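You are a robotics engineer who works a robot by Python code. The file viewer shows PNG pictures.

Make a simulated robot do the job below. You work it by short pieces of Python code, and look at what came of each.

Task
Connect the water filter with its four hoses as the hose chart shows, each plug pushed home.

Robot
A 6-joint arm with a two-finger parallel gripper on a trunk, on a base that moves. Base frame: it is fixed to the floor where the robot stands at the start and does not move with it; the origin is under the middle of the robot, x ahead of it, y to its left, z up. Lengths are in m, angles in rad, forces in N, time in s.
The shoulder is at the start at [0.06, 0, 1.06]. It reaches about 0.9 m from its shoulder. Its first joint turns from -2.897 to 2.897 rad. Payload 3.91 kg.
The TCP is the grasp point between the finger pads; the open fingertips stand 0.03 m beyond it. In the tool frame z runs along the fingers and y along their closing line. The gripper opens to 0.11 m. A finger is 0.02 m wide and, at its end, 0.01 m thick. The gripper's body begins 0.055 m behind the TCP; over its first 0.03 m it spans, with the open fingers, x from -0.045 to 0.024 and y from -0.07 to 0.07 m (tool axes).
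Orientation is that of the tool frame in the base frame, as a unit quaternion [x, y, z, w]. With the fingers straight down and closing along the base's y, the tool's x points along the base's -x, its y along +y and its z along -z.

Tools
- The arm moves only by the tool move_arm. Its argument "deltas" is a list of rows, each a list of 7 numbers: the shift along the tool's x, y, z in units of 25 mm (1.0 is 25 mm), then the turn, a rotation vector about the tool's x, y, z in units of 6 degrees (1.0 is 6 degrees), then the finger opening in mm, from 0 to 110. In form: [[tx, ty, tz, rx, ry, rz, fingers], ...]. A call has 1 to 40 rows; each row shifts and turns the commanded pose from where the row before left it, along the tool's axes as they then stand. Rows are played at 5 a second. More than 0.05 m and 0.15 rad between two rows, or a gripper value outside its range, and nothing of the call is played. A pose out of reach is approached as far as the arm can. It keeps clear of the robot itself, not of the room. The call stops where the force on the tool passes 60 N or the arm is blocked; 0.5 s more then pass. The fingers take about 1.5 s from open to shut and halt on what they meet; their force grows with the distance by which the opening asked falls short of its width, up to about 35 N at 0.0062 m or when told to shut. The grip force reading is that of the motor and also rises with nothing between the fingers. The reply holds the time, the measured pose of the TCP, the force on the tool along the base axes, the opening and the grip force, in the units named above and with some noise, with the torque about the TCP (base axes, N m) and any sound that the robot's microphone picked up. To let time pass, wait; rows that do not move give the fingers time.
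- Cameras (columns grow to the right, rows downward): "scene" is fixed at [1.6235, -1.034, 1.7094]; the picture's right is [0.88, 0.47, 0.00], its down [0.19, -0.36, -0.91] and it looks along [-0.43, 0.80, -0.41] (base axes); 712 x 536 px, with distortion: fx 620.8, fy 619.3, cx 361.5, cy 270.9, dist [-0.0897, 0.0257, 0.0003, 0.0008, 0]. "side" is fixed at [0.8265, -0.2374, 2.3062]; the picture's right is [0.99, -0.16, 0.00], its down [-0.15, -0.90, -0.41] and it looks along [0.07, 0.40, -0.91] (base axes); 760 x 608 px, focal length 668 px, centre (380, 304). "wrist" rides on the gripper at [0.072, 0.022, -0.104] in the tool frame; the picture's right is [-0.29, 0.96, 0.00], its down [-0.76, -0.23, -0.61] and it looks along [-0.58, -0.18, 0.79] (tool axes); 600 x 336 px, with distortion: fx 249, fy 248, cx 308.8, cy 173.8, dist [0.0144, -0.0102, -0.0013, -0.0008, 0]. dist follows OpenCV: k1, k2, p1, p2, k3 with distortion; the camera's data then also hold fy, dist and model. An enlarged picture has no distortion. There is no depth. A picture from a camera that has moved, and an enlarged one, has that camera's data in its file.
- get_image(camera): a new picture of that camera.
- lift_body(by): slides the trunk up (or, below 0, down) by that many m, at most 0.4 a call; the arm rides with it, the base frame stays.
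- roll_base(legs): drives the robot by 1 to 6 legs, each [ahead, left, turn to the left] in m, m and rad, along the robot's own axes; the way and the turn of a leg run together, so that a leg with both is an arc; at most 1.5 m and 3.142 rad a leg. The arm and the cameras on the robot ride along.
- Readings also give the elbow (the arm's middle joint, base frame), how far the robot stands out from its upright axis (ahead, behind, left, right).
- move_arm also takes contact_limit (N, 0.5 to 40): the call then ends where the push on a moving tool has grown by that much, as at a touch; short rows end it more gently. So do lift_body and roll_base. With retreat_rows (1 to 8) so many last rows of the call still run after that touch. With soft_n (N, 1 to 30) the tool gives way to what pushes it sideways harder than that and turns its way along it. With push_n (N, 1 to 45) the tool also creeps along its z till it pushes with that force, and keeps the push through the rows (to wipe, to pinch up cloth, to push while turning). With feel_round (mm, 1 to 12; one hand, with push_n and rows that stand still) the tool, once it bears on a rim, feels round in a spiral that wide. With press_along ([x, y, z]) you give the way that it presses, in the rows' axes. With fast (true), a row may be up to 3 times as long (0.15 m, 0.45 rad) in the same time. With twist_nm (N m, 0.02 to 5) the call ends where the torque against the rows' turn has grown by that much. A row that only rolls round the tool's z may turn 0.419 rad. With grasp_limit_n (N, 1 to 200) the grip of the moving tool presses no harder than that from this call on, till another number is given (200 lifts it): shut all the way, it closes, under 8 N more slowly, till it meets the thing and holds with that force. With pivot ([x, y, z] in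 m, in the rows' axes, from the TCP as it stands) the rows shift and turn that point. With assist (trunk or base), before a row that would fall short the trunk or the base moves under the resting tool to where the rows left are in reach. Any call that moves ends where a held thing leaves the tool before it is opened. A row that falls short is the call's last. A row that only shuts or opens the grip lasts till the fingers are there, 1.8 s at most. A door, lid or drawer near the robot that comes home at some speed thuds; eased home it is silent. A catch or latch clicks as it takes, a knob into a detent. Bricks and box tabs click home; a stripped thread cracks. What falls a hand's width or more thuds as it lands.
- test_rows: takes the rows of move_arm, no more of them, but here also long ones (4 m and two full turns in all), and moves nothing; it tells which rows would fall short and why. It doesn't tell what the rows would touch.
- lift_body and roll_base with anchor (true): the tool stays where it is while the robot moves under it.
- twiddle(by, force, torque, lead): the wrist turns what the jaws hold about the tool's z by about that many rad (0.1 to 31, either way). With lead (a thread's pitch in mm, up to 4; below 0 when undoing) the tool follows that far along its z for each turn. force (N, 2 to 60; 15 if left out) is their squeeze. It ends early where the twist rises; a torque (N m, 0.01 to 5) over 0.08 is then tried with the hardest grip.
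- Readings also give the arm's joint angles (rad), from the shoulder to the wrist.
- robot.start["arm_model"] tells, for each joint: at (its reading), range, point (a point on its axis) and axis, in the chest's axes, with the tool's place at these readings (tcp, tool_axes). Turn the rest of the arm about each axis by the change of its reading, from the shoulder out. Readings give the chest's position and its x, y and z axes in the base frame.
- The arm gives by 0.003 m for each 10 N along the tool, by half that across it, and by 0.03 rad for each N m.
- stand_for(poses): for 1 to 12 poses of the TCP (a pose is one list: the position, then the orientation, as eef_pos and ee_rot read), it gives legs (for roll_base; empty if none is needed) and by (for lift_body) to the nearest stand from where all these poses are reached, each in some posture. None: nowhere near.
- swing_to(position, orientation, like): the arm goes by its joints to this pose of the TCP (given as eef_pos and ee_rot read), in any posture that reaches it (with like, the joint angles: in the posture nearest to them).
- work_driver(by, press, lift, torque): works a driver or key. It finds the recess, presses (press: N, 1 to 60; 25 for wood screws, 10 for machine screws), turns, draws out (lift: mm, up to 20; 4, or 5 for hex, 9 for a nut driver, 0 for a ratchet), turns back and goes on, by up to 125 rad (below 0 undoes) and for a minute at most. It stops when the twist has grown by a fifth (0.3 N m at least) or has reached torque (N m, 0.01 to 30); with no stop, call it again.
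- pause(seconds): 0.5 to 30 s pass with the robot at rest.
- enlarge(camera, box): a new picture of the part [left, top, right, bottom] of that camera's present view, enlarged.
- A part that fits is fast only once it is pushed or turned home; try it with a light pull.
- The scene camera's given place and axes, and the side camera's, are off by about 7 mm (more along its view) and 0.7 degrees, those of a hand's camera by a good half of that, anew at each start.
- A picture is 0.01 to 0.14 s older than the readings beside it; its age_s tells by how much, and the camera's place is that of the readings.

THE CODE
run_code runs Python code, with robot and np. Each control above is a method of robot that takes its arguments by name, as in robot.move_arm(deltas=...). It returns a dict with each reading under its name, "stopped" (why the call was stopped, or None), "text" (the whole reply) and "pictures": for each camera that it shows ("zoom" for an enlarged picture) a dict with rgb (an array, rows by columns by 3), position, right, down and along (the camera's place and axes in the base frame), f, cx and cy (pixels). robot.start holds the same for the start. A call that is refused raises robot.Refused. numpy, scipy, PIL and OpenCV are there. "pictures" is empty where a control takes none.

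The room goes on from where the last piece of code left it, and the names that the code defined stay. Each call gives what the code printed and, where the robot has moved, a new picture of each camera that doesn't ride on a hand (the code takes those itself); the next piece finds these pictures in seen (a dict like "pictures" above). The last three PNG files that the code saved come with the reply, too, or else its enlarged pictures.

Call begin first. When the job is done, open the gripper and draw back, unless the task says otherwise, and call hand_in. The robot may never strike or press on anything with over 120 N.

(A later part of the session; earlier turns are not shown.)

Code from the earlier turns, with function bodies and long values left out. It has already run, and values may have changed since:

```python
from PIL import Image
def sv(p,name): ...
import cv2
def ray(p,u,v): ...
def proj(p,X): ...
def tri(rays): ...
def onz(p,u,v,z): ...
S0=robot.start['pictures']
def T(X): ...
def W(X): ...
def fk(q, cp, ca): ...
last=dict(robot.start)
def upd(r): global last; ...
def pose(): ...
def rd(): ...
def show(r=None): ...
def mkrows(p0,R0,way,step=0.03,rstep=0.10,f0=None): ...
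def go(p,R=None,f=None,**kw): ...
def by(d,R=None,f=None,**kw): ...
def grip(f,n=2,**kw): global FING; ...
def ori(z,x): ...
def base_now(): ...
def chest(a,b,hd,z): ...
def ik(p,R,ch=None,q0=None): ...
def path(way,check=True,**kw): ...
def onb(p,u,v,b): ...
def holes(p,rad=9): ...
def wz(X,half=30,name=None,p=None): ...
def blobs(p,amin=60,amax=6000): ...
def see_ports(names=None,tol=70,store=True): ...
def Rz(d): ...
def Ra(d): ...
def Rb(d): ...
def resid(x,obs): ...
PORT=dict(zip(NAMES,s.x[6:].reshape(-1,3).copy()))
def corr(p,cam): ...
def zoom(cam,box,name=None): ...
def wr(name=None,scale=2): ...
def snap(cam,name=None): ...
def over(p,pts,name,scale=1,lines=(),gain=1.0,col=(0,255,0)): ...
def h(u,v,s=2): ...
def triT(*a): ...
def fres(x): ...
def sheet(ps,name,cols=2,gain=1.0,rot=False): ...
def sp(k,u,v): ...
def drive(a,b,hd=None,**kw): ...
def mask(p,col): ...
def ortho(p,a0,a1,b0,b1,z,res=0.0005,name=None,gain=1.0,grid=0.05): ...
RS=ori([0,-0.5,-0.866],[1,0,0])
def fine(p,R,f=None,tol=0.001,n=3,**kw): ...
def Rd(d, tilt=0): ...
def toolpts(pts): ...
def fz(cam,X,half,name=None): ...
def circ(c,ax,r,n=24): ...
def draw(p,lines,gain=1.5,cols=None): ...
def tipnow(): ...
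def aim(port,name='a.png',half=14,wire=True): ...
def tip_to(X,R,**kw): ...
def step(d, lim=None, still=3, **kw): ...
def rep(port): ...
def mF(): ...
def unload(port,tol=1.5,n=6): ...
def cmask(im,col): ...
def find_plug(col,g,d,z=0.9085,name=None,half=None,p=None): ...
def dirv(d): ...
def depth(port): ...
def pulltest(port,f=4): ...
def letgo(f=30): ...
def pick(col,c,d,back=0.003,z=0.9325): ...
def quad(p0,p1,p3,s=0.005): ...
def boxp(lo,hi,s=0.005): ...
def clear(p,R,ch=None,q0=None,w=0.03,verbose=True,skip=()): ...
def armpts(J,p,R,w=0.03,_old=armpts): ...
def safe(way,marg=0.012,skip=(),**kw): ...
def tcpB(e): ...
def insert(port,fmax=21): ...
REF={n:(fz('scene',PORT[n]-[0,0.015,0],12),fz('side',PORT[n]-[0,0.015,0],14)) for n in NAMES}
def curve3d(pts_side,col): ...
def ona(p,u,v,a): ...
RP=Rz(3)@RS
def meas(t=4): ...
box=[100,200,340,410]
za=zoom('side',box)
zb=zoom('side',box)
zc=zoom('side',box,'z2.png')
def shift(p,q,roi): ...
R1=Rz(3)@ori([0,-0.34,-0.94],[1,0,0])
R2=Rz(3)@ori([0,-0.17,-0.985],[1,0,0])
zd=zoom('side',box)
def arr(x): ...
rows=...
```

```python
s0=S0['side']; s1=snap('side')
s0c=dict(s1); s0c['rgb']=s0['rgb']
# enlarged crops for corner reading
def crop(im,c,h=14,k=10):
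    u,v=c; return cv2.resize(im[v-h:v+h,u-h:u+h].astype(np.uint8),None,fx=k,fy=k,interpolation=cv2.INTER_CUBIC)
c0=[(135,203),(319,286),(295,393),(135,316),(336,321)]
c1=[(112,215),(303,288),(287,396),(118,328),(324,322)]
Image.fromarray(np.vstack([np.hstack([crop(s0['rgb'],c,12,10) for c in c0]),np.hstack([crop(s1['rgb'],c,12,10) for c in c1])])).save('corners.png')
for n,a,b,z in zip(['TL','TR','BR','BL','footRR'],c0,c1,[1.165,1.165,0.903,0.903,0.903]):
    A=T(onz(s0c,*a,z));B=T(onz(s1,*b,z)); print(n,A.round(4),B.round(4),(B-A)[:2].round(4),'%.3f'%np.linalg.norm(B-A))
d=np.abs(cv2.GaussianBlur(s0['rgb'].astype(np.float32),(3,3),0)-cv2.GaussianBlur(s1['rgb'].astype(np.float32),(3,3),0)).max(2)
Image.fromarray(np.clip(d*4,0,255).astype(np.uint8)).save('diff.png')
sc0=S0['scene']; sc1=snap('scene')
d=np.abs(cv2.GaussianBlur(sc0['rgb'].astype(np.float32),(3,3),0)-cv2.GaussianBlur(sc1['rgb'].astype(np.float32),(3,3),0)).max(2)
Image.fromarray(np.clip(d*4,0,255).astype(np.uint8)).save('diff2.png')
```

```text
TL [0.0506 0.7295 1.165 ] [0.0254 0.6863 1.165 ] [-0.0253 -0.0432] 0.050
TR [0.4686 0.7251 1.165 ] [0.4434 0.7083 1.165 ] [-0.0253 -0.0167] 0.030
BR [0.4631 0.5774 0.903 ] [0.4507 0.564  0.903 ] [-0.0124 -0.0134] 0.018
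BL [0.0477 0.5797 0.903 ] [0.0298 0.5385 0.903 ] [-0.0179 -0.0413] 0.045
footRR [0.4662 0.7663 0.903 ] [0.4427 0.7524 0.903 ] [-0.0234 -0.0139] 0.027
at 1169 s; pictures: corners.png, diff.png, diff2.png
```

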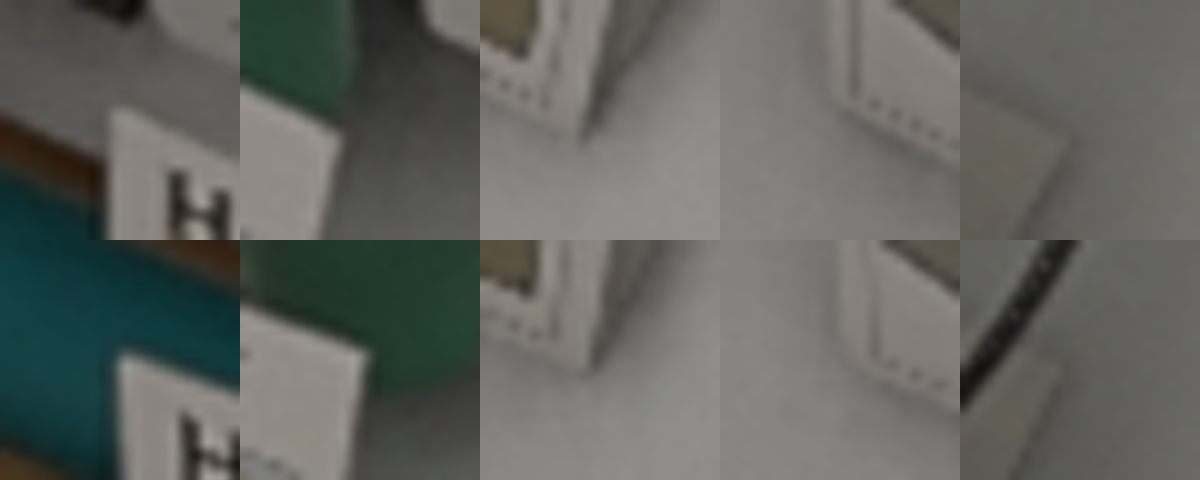

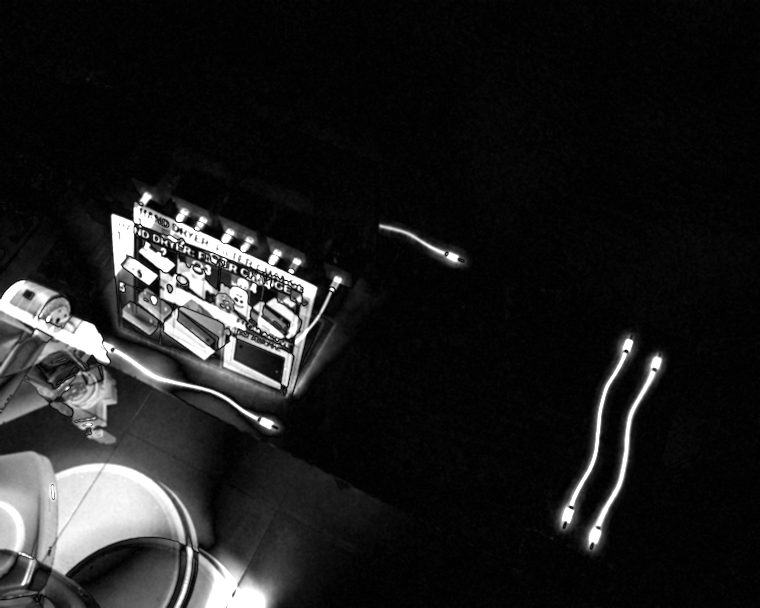

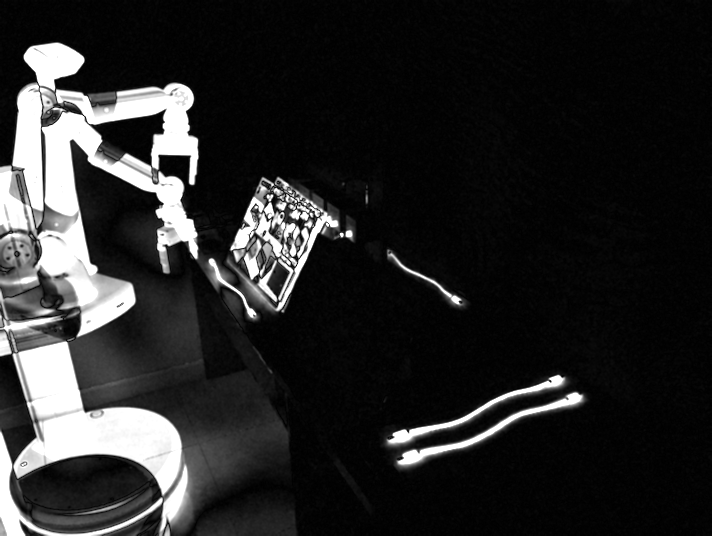

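```python
r=drive(0.252,0.195,np.pi/2)
assert not last['stopped']
go([0.236,0.697,1.235],R2,64,contact_limit=3)
assert not last['stopped']
go([0.236,0.697,1.198],R1,64,contact_limit=3)
assert not last['stopped']
go([0.236,0.695,1.173],RP,64,contact_limit=3)
assert not last['stopped']
go([0.236,0.695,1.163],RP,44,contact_limit=3)
assert not last['stopped']
RP0=Rz(3.2)@RS
fine([0.2364,0.6895,1.152],RP0,30,contact_limit=3)
upd(robot.pause(seconds=6)); Fe=mF(); print(Fe)
wr('w_a.png')
```

```text
t=1171.5 p [0.2295 0.6697 1.271 ] x [ 0.998  0.066 -0.001] z [ 0.01  -0.168 -0.986] F [-0.7  1.3  0.4] M [ 0.04  0.01 -0.02] w 0.0898 g 0.0 | stopped: None
    q [-0.04  0.42  0.    1.11 -0.    1.78 -1.59] elbow [0.243 0.364 1.49 ] base [0.252 0.186] hd 1.575 chestz 1.145 {}
t=1173.7 p [0.2352 0.6976 1.2342] x [0.998 0.058 0.001] z [ 0.01  -0.169 -0.985] F [-0.4  0.2  0.3] M [-0.02 -0.    0.01] w 0.0638 g 0.1 | stopped: None
    q [-0.03  0.51  0.    1.09 -0.    1.71 -1.59] elbow [0.246 0.396 1.477] base [0.252 0.186] hd 1.575 chestz 1.146 {}
t=1175.6 p [0.2362 0.6952 1.1964] x [0.999 0.049 0.001] z [ 0.018 -0.338 -0.941] F [ 0.5 -0.2 -0.8] M [-0.01 -0.03  0.  ] w 0.0638 g 0.0 | stopped: None
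    q [-0.03  0.63  0.    1.05 -0.    1.8  -1.58] elbow [0.243 0.433 1.454] base [0.252 0.186] hd 1.575 chestz 1.146 {}
t=1177.1 p [0.2361 0.6956 1.175 ] x [ 0.999  0.05  -0.001] z [ 0.024 -0.498 -0.867] F [-0.1  0.5 -0.9] M [-0.01  0.   -0.01] w 0.0638 g 0.1 | stopped: None
    q [-0.03  0.75  0.    0.97 -0.01  1.94 -1.59] elbow [0.247 0.469 1.431] base [0.252 0.186] hd 1.575 chestz 1.146 {}
t=1178.2 p [0.2356 0.6946 1.1632] x [ 0.999  0.05  -0.001] z [ 0.024 -0.498 -0.867] F [-0.5  0.2  0. ] M [0.01 0.01 0.03] w 0.0438 g 0.0 | stopped: None
    q [-0.03  0.75  0.    1.   -0.01  1.91 -1.59] elbow [0.247 0.469 1.431] base [0.252 0.186] hd 1.575 chestz 1.146 {}
t=1179.2 p [0.2366 0.6907 1.152 ] x [0.999 0.055 0.001] z [ 0.029 -0.501 -0.865] F [0.4 0.1 0.9] M [ 0.02  0.03 -0.01] w 0.0298 g 0.0 | stopped: None
    q [-0.03  0.75  0.    1.04 -0.01  1.88 -1.6 ] elbow [0.247 0.469 1.431] base [0.252 0.186] hd 1.575 chestz 1.146 {}
[ 0.0334  0.109  -0.05  ]
at 1185 s; pictures: scene, side, w_a.png
```

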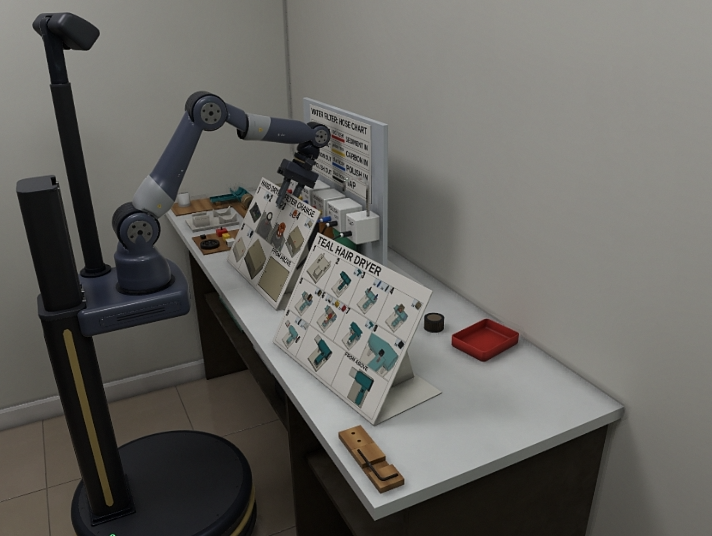

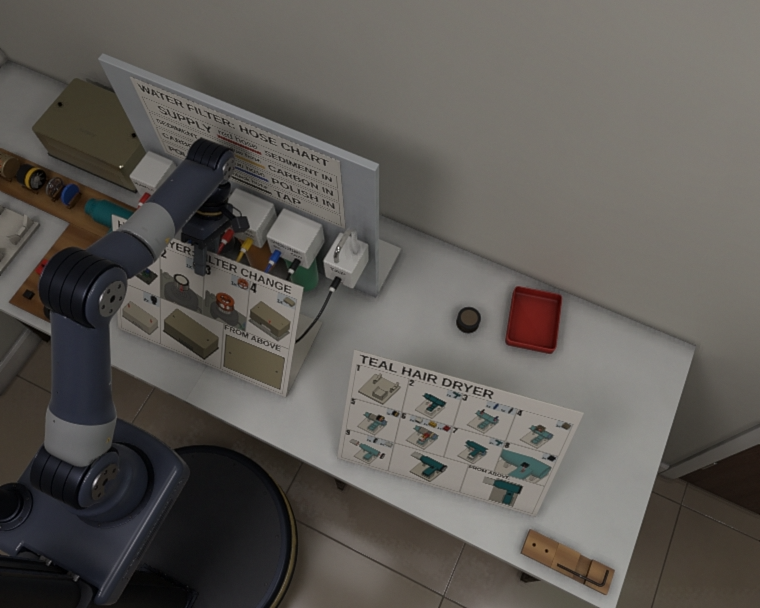

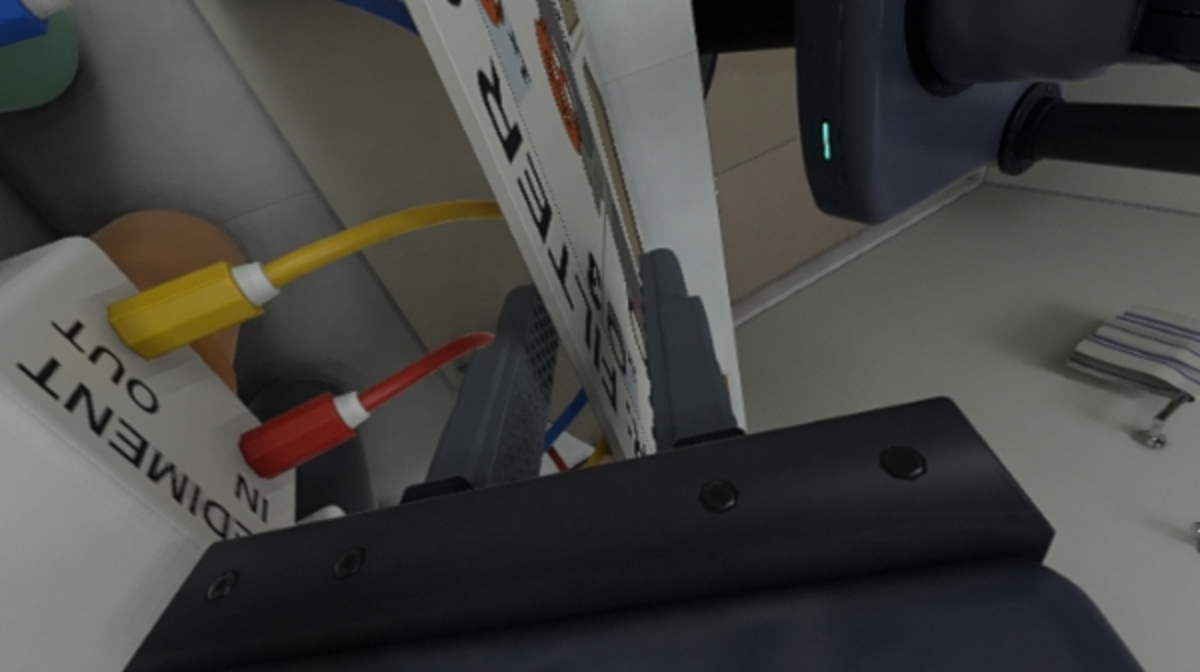

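```python
grip(0,4)
F0=np.array([-0.02,0.05,-2.65])
step([0,0,0.005],still=2); meas(4)
go([0.240,0.696,1.158],Rz(-0.5)@RS,contact_limit=2.5,quiet=True); print(last['stopped']); meas(5)
RP1=Rz(1.5)@RS
fine([0.241,0.692,1.155],RP1,contact_limit=2.5); meas(10)
wr('w_a.png')
```

```text
t=1186.6 p [0.2363 0.6903 1.152 ] x [0.998 0.057 0.001] z [ 0.029 -0.501 -0.865] F [-0.2 -0.8 -0.1] M [0.08 0.03 0.02] w 0.0029 g 34.9 | stopped: None
    q [-0.03  0.75  0.    1.04 -0.01  1.88 -1.6 ] elbow [0.247 0.469 1.431] base [0.252 0.186] hd 1.575 chestz 1.146 {}
p [0.2359 0.6904 1.1555] dF [-0.18 -0.96 -0.44] M [0.02 0.02 0.04] q5 1.89
None
p [0.24   0.6969 1.1601] dF [-0.52 -1.11 -0.66] M [-0.   -0.03  0.12] q5 1.92
t=1199.0 p [0.24   0.6919 1.1557] x [1.    0.029 0.   ] z [ 0.015 -0.498 -0.867] F [-0.4 -1.2 -2.4] M [0.06 0.03 0.03] w 0.0029 g 34.7 | stopped: None
    q [-0.02  0.75  0.    1.03 -0.    1.88 -1.58] elbow [0.245 0.469 1.434] base [0.252 0.186] hd 1.575 chestz 1.146 {}
p [0.2398 0.6915 1.1552] dF [-0.35 -0.54 -0.1 ] M [0.07 0.01 0.06] q5 1.88
at 1209 s; pictures: scene, side, w_a.png
```

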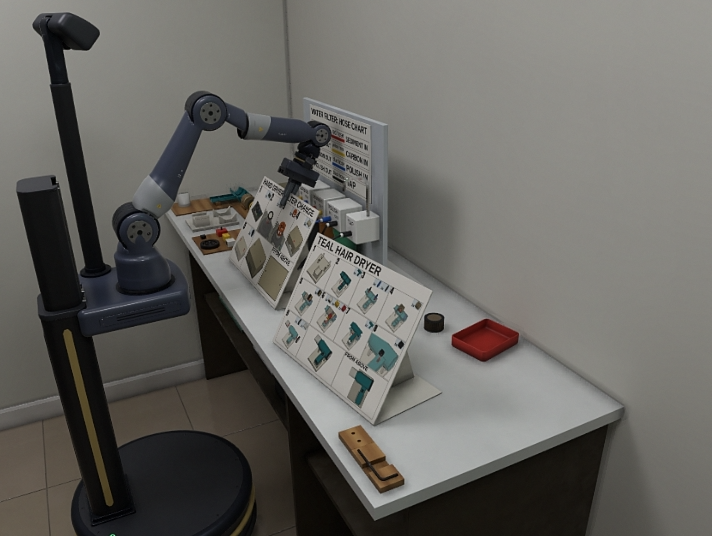

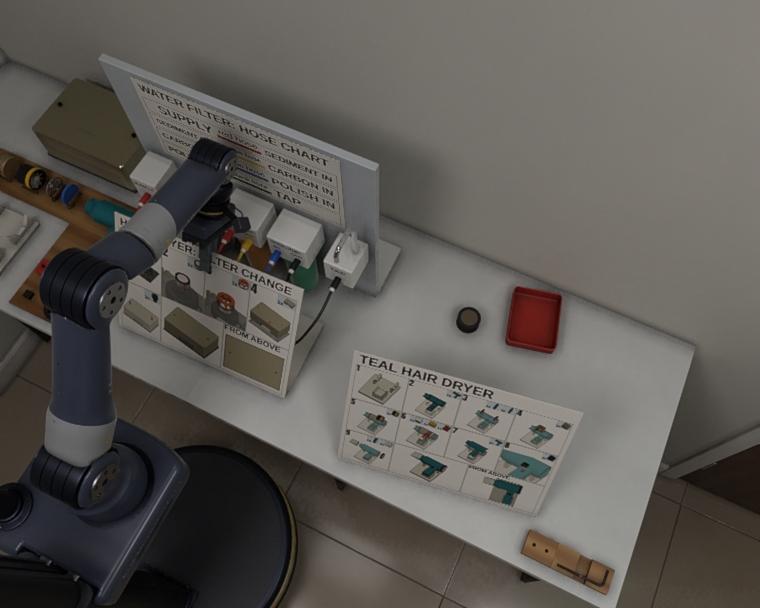

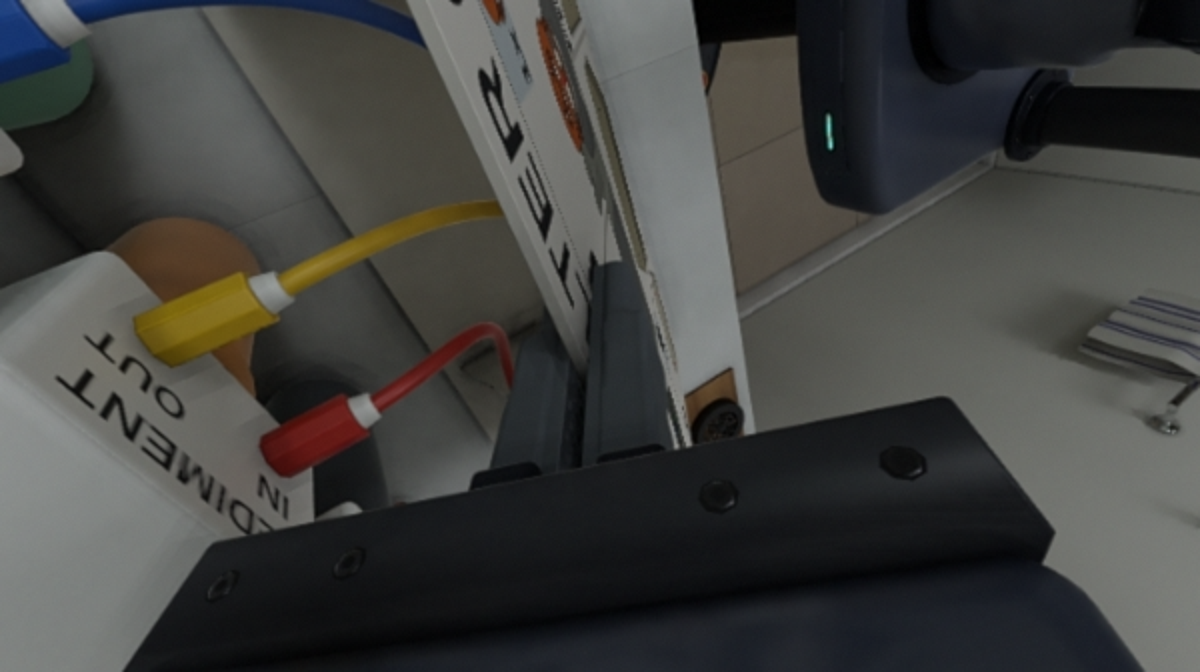

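```python
step([0.0005,0,-0.002],lim=3,still=2); meas(2)
for i in range(5):
    if (mF()-F0)[2]>1.0: break
    step([0,0,-0.001],lim=3,still=2); meas(2)
za=zoom('side',box)
grip(24,4)
upd(robot.pause(seconds=2)); zb=zoom('side',box)
meas(20); zc=zoom('side',box,'z2.png')
for roi in [(90,300,200,400),(420,400,540,520)]:
    print(roi,shift(za,zb,roi),shift(zb,zc,roi))
wr('w_a.png')
```

```text
p [0.2399 0.6927 1.1528] dF [-0.46 -0.64 -0.16] M [ 0.04 -0.01  0.1 ] q5 1.88
p [0.2403 0.6904 1.1522] dF [-0.4  -0.05  0.7 ] M [ 0.02 -0.01  0.1 ] q5 1.88
p [0.2401 0.6906 1.1524] dF [-0.28 -0.65  0.1 ] M [ 0.02 -0.02  0.03] q5 1.88
p [0.2415 0.6928 1.1529] dF [-0.59 -0.68  0.04] M [ 0.   -0.02  0.03] q5 1.88
p [0.2413 0.6926 1.1529] dF [-0.22 -0.12  1.65] M [ 0.01 -0.03  0.1 ] q5 1.88
t=1225.0 p [0.2407 0.6925 1.1518] x [ 1.     0.03  -0.001] z [ 0.014 -0.5   -0.866] F [ 0.5  0.6 -1.3] M [-0.02 -0.04  0.02] w 0.0237 g 0.0 | stopped: None
    q [-0.02  0.75  0.    1.03 -0.    1.88 -1.58] elbow [0.247 0.472 1.432] base [0.252 0.186] hd 1.575 chestz 1.146 {}
p [0.2407 0.6926 1.1518] dF [ 0.02 -0.01  2.64] M [ 0.03 -0.   -0.01] q5 1.88
(90, 300, 200, 400) [0.05 0.6  0.97] [0. 0. 1.]
(420, 400, 540, 520) [-0.01 -0.03  1.  ] [ 0. -0.  1.]
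at 1247 s; pictures: scene, side, z2.png, w_a.png
```

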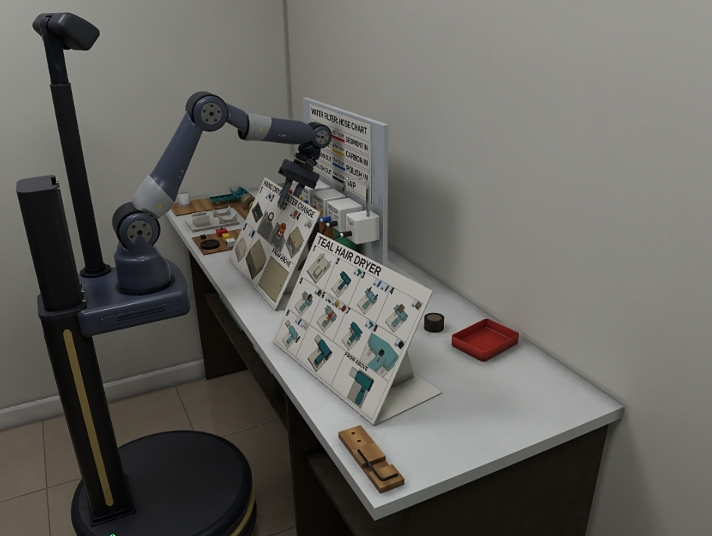

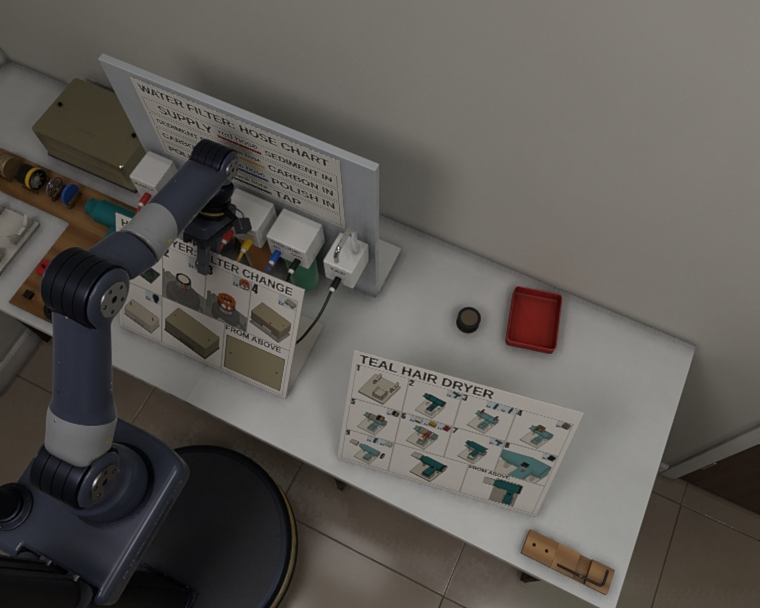

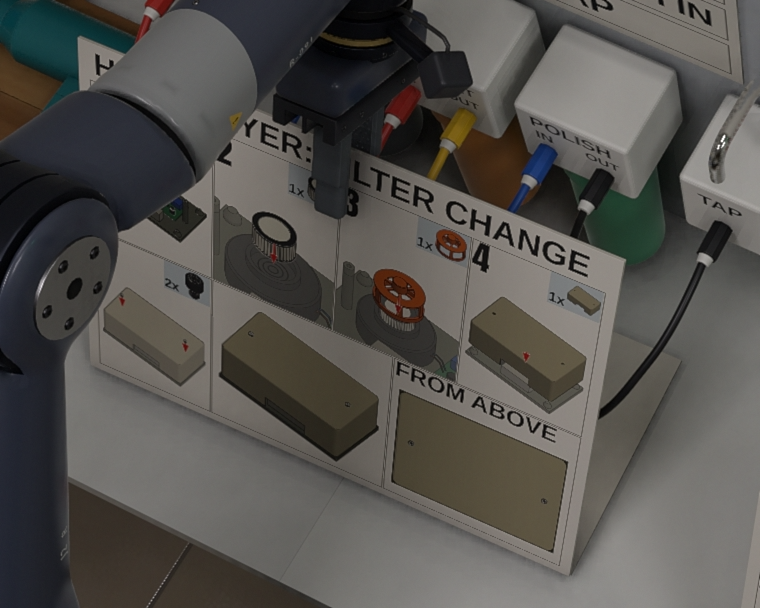

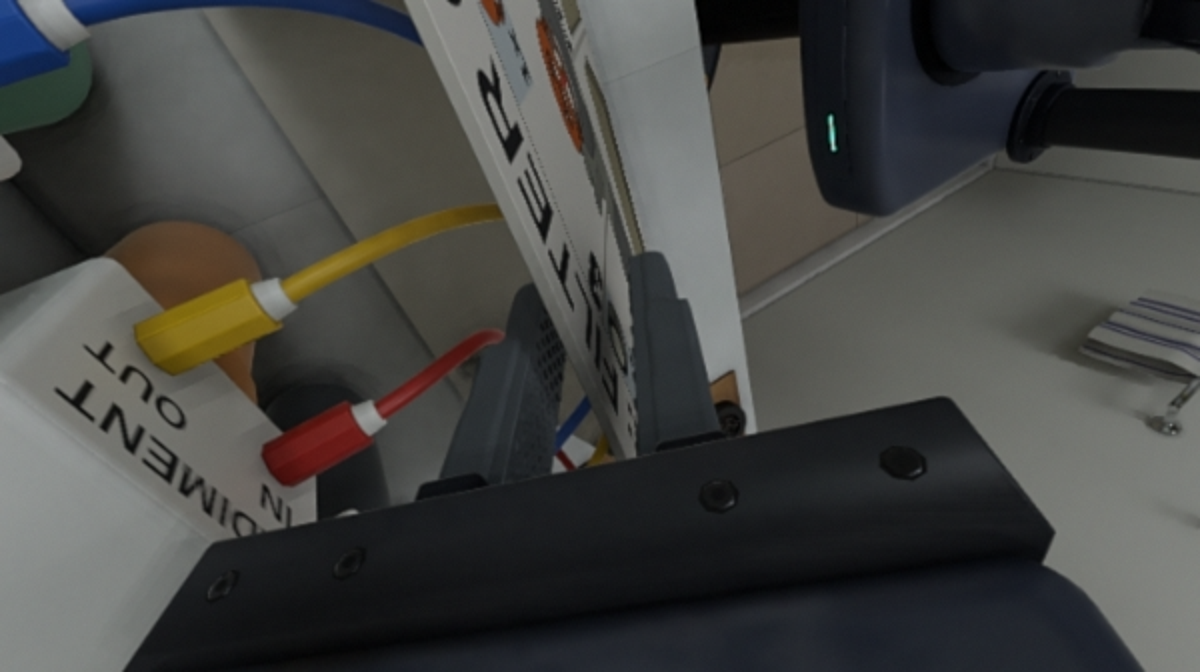

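```python
R1=Rz(1.5)@ori([0,-0.34,-0.94],[1,0,0]); R2=Rz(1.5)@ori([0,-0.17,-0.985],[1,0,0])
for p,R,f in [([0.2405,0.696,1.163],RP1,48),([0.2405,0.697,1.173],RP1,66),([0.2405,0.700,1.198],R1,66),([0.2405,0.700,1.235],R2,66)]:
    go(p,R,f,contact_limit=3,quiet=True)
    assert not last['stopped'], last['stopped']
go([0.24,0.68,1.27],R2,100)
r=drive(0.25,-0.17)
upd(robot.pause(seconds=30))
zd=zoom('side',box)
for roi in [(110,300,200,400),(420,400,540,520)]: print(roi,shift(zc,zd,roi))
rows=[]
for half in (['SUP','CIN','COUT','SIN'],['SOUT','PIN','POUT','TAP']):
    r0=[];r1=[]
    for n in half:
        new=fz('side',PORT[n]-np.array([0,0.015,0]),14)
        r0.append(cv2.resize(arr(REF[n][1]),(300,240))); r1.append(cv2.resize(arr(new),(300,240)))
    rows+= [np.hstack(r0),np.hstack(r1)]
Image.fromarray(np.vstack(rows)).save('cmp.png')
z2=zoom('side',[90,60,430,410],'z2.png')
s1=snap('side')
c1=[(115,214),(305,289),(287,397),(121,326),(325,324)]
Image.fromarray(np.hstack([crop(s1['rgb'],c,12,10) for c in c1])).save('corners.png')
```

```text
t=1253.1 p [0.2397 0.6793 1.2677] x [1.    0.023 0.001] z [ 0.004 -0.166 -0.986] F [ 0.6 -0.4  1. ] M [ 0.   -0.02  0.05] w 0.0999 g 0.2 | stopped: None
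    q [-0.02  0.45  0.    1.08 -0.    1.78 -1.57] elbow [0.245 0.376 1.486] base [0.252 0.186] hd 1.575 chestz 1.146 {}
t=1255.5 p [0.2431 0.32   1.269 ] x [1.    0.012 0.002] z [ 0.004 -0.168 -0.986] F [ 0.1 -1.  -0.6] M [0.02 0.01 0.05] w 0.0999 g 0.2 | stopped: None
    q [-0.02  0.45  0.    1.08 -0.    1.78 -1.57] elbow [0.247 0.015 1.487] base [ 0.245 -0.177] hd 1.565 chestz 1.146 {}
(110, 300, 200, 400) [0.01 0.   0.99]
(420, 400, 540, 520) [ 0. -0.  1.]
at 1286 s; pictures: scene, side, cmp.png, z2.png, corners.png
```

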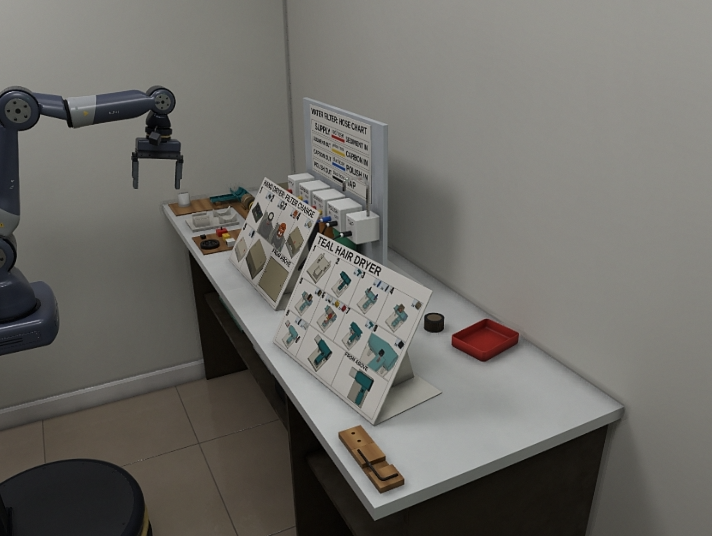

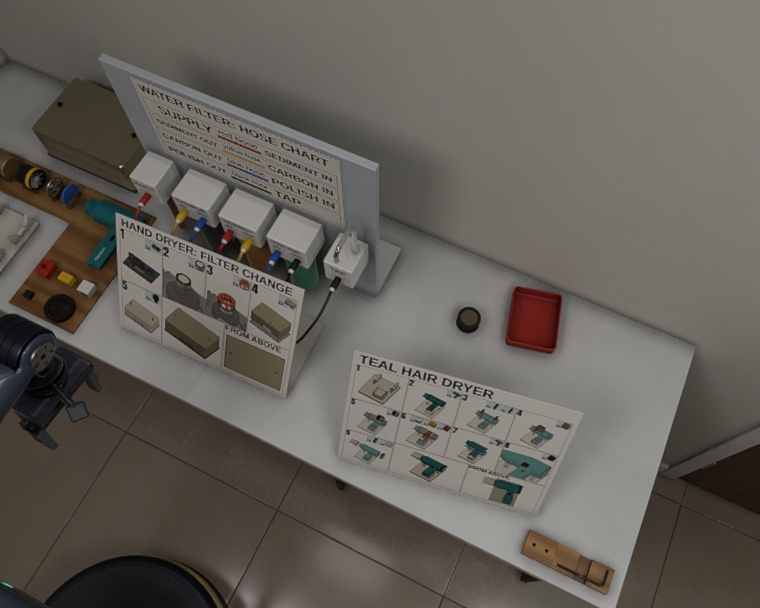

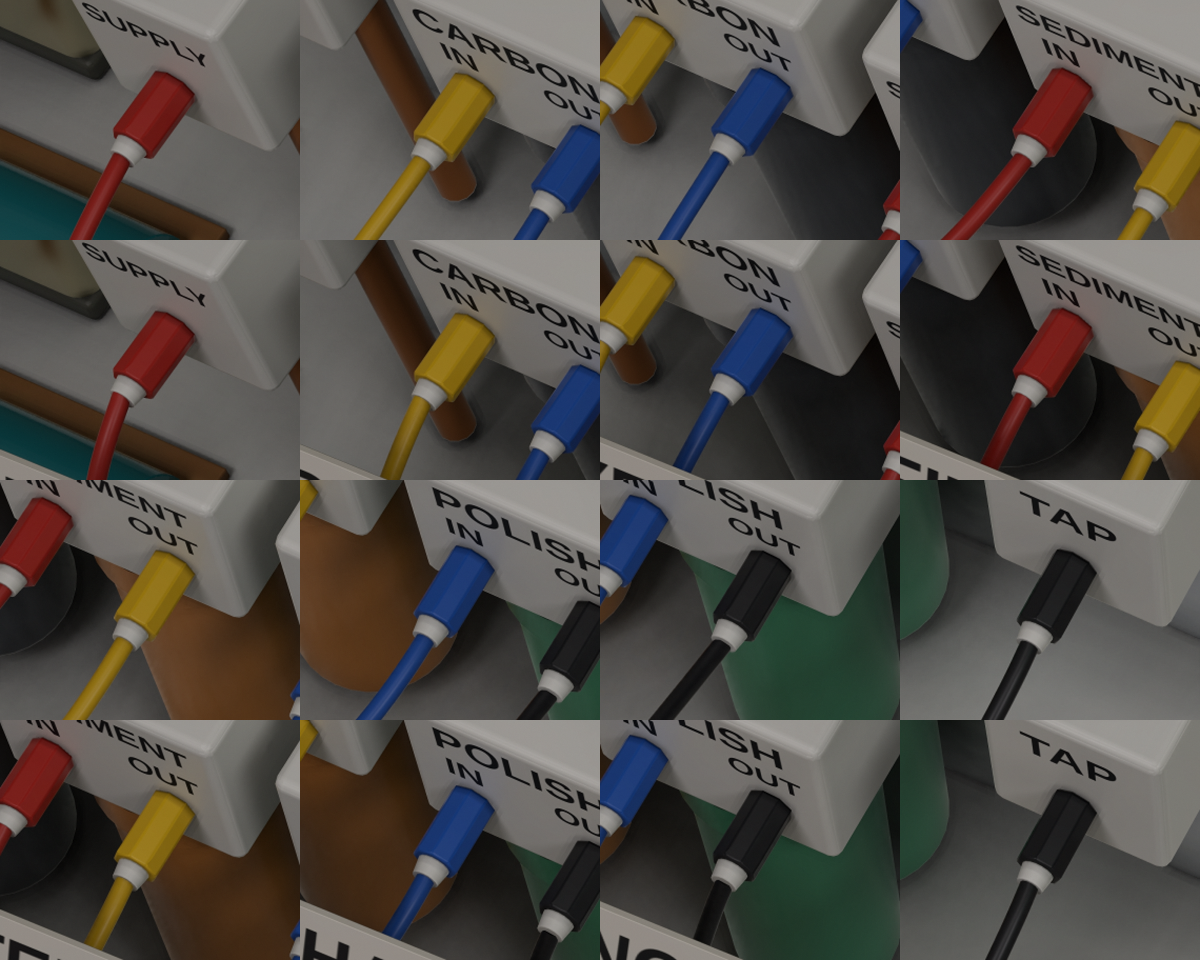

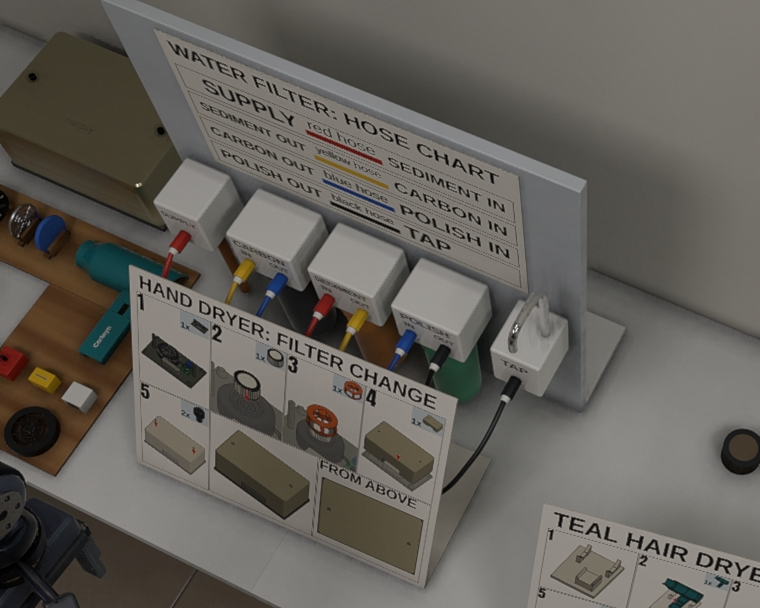

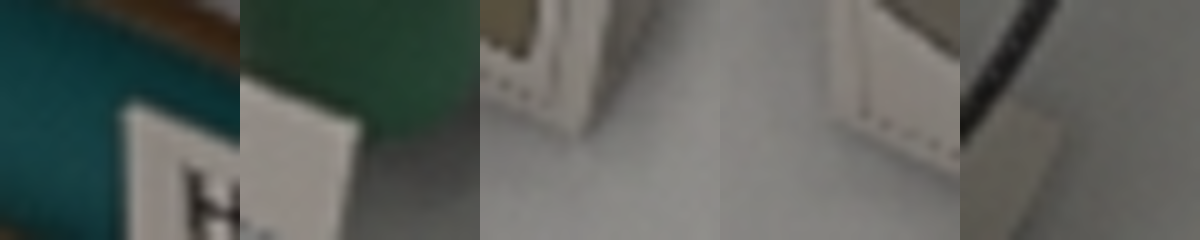

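```python
c0=[(134.2,201.7),(317.2,287.4),(293.5,395),(134.3,313.8)]
c1=[(115.4,212.3),(305.3,289.3),(285.5,398.8),(120.4,325.8)]
As=[];Bs=[]
for n,a,b,z in zip(['TL','TR','BR','BL'],c0,c1,[1.165,1.165,0.903,0.903]):
    A=T(onz(s0c,*a,z));B=T(onz(s1,*b,z)); As.append(A);Bs.append(B); print(n,(B-A)[:2].round(4),'%.3f'%np.linalg.norm(B-A))
print('middle',np.linalg.norm(np.mean(Bs,0)-np.mean(As,0)).round(3))
yaw=lambda P: np.degrees(np.arctan2(*(P[1]-P[0])[1::-1]))
print('turn',yaw(Bs)-yaw(As)); show()
```

```text
TL [-0.0196 -0.0369] 0.042
TR [-0.0184 -0.0132] 0.023
BR [-0.0115 -0.0149] 0.019
BL [-0.0116 -0.0383] 0.040
middle 0.03
turn 3.2330574346651146
t=1285.5 p [0.2432 0.3196 1.2692] x [1.    0.012 0.002] z [ 0.004 -0.168 -0.986] F [ 0.1 -0.8 -0.1] M [0.02 0.03 0.03] w 0.0999 g 0.0 | stopped: None
    q [-0.02  0.45  0.    1.08 -0.    1.78 -1.57] elbow [0.247 0.015 1.487] base [ 0.245 -0.177] hd 1.565 chestz 1.146 {}
at 1286 s; pictures: none, as the robot has not moved
```

Request:
hand_in()

```text
Handed in.
```

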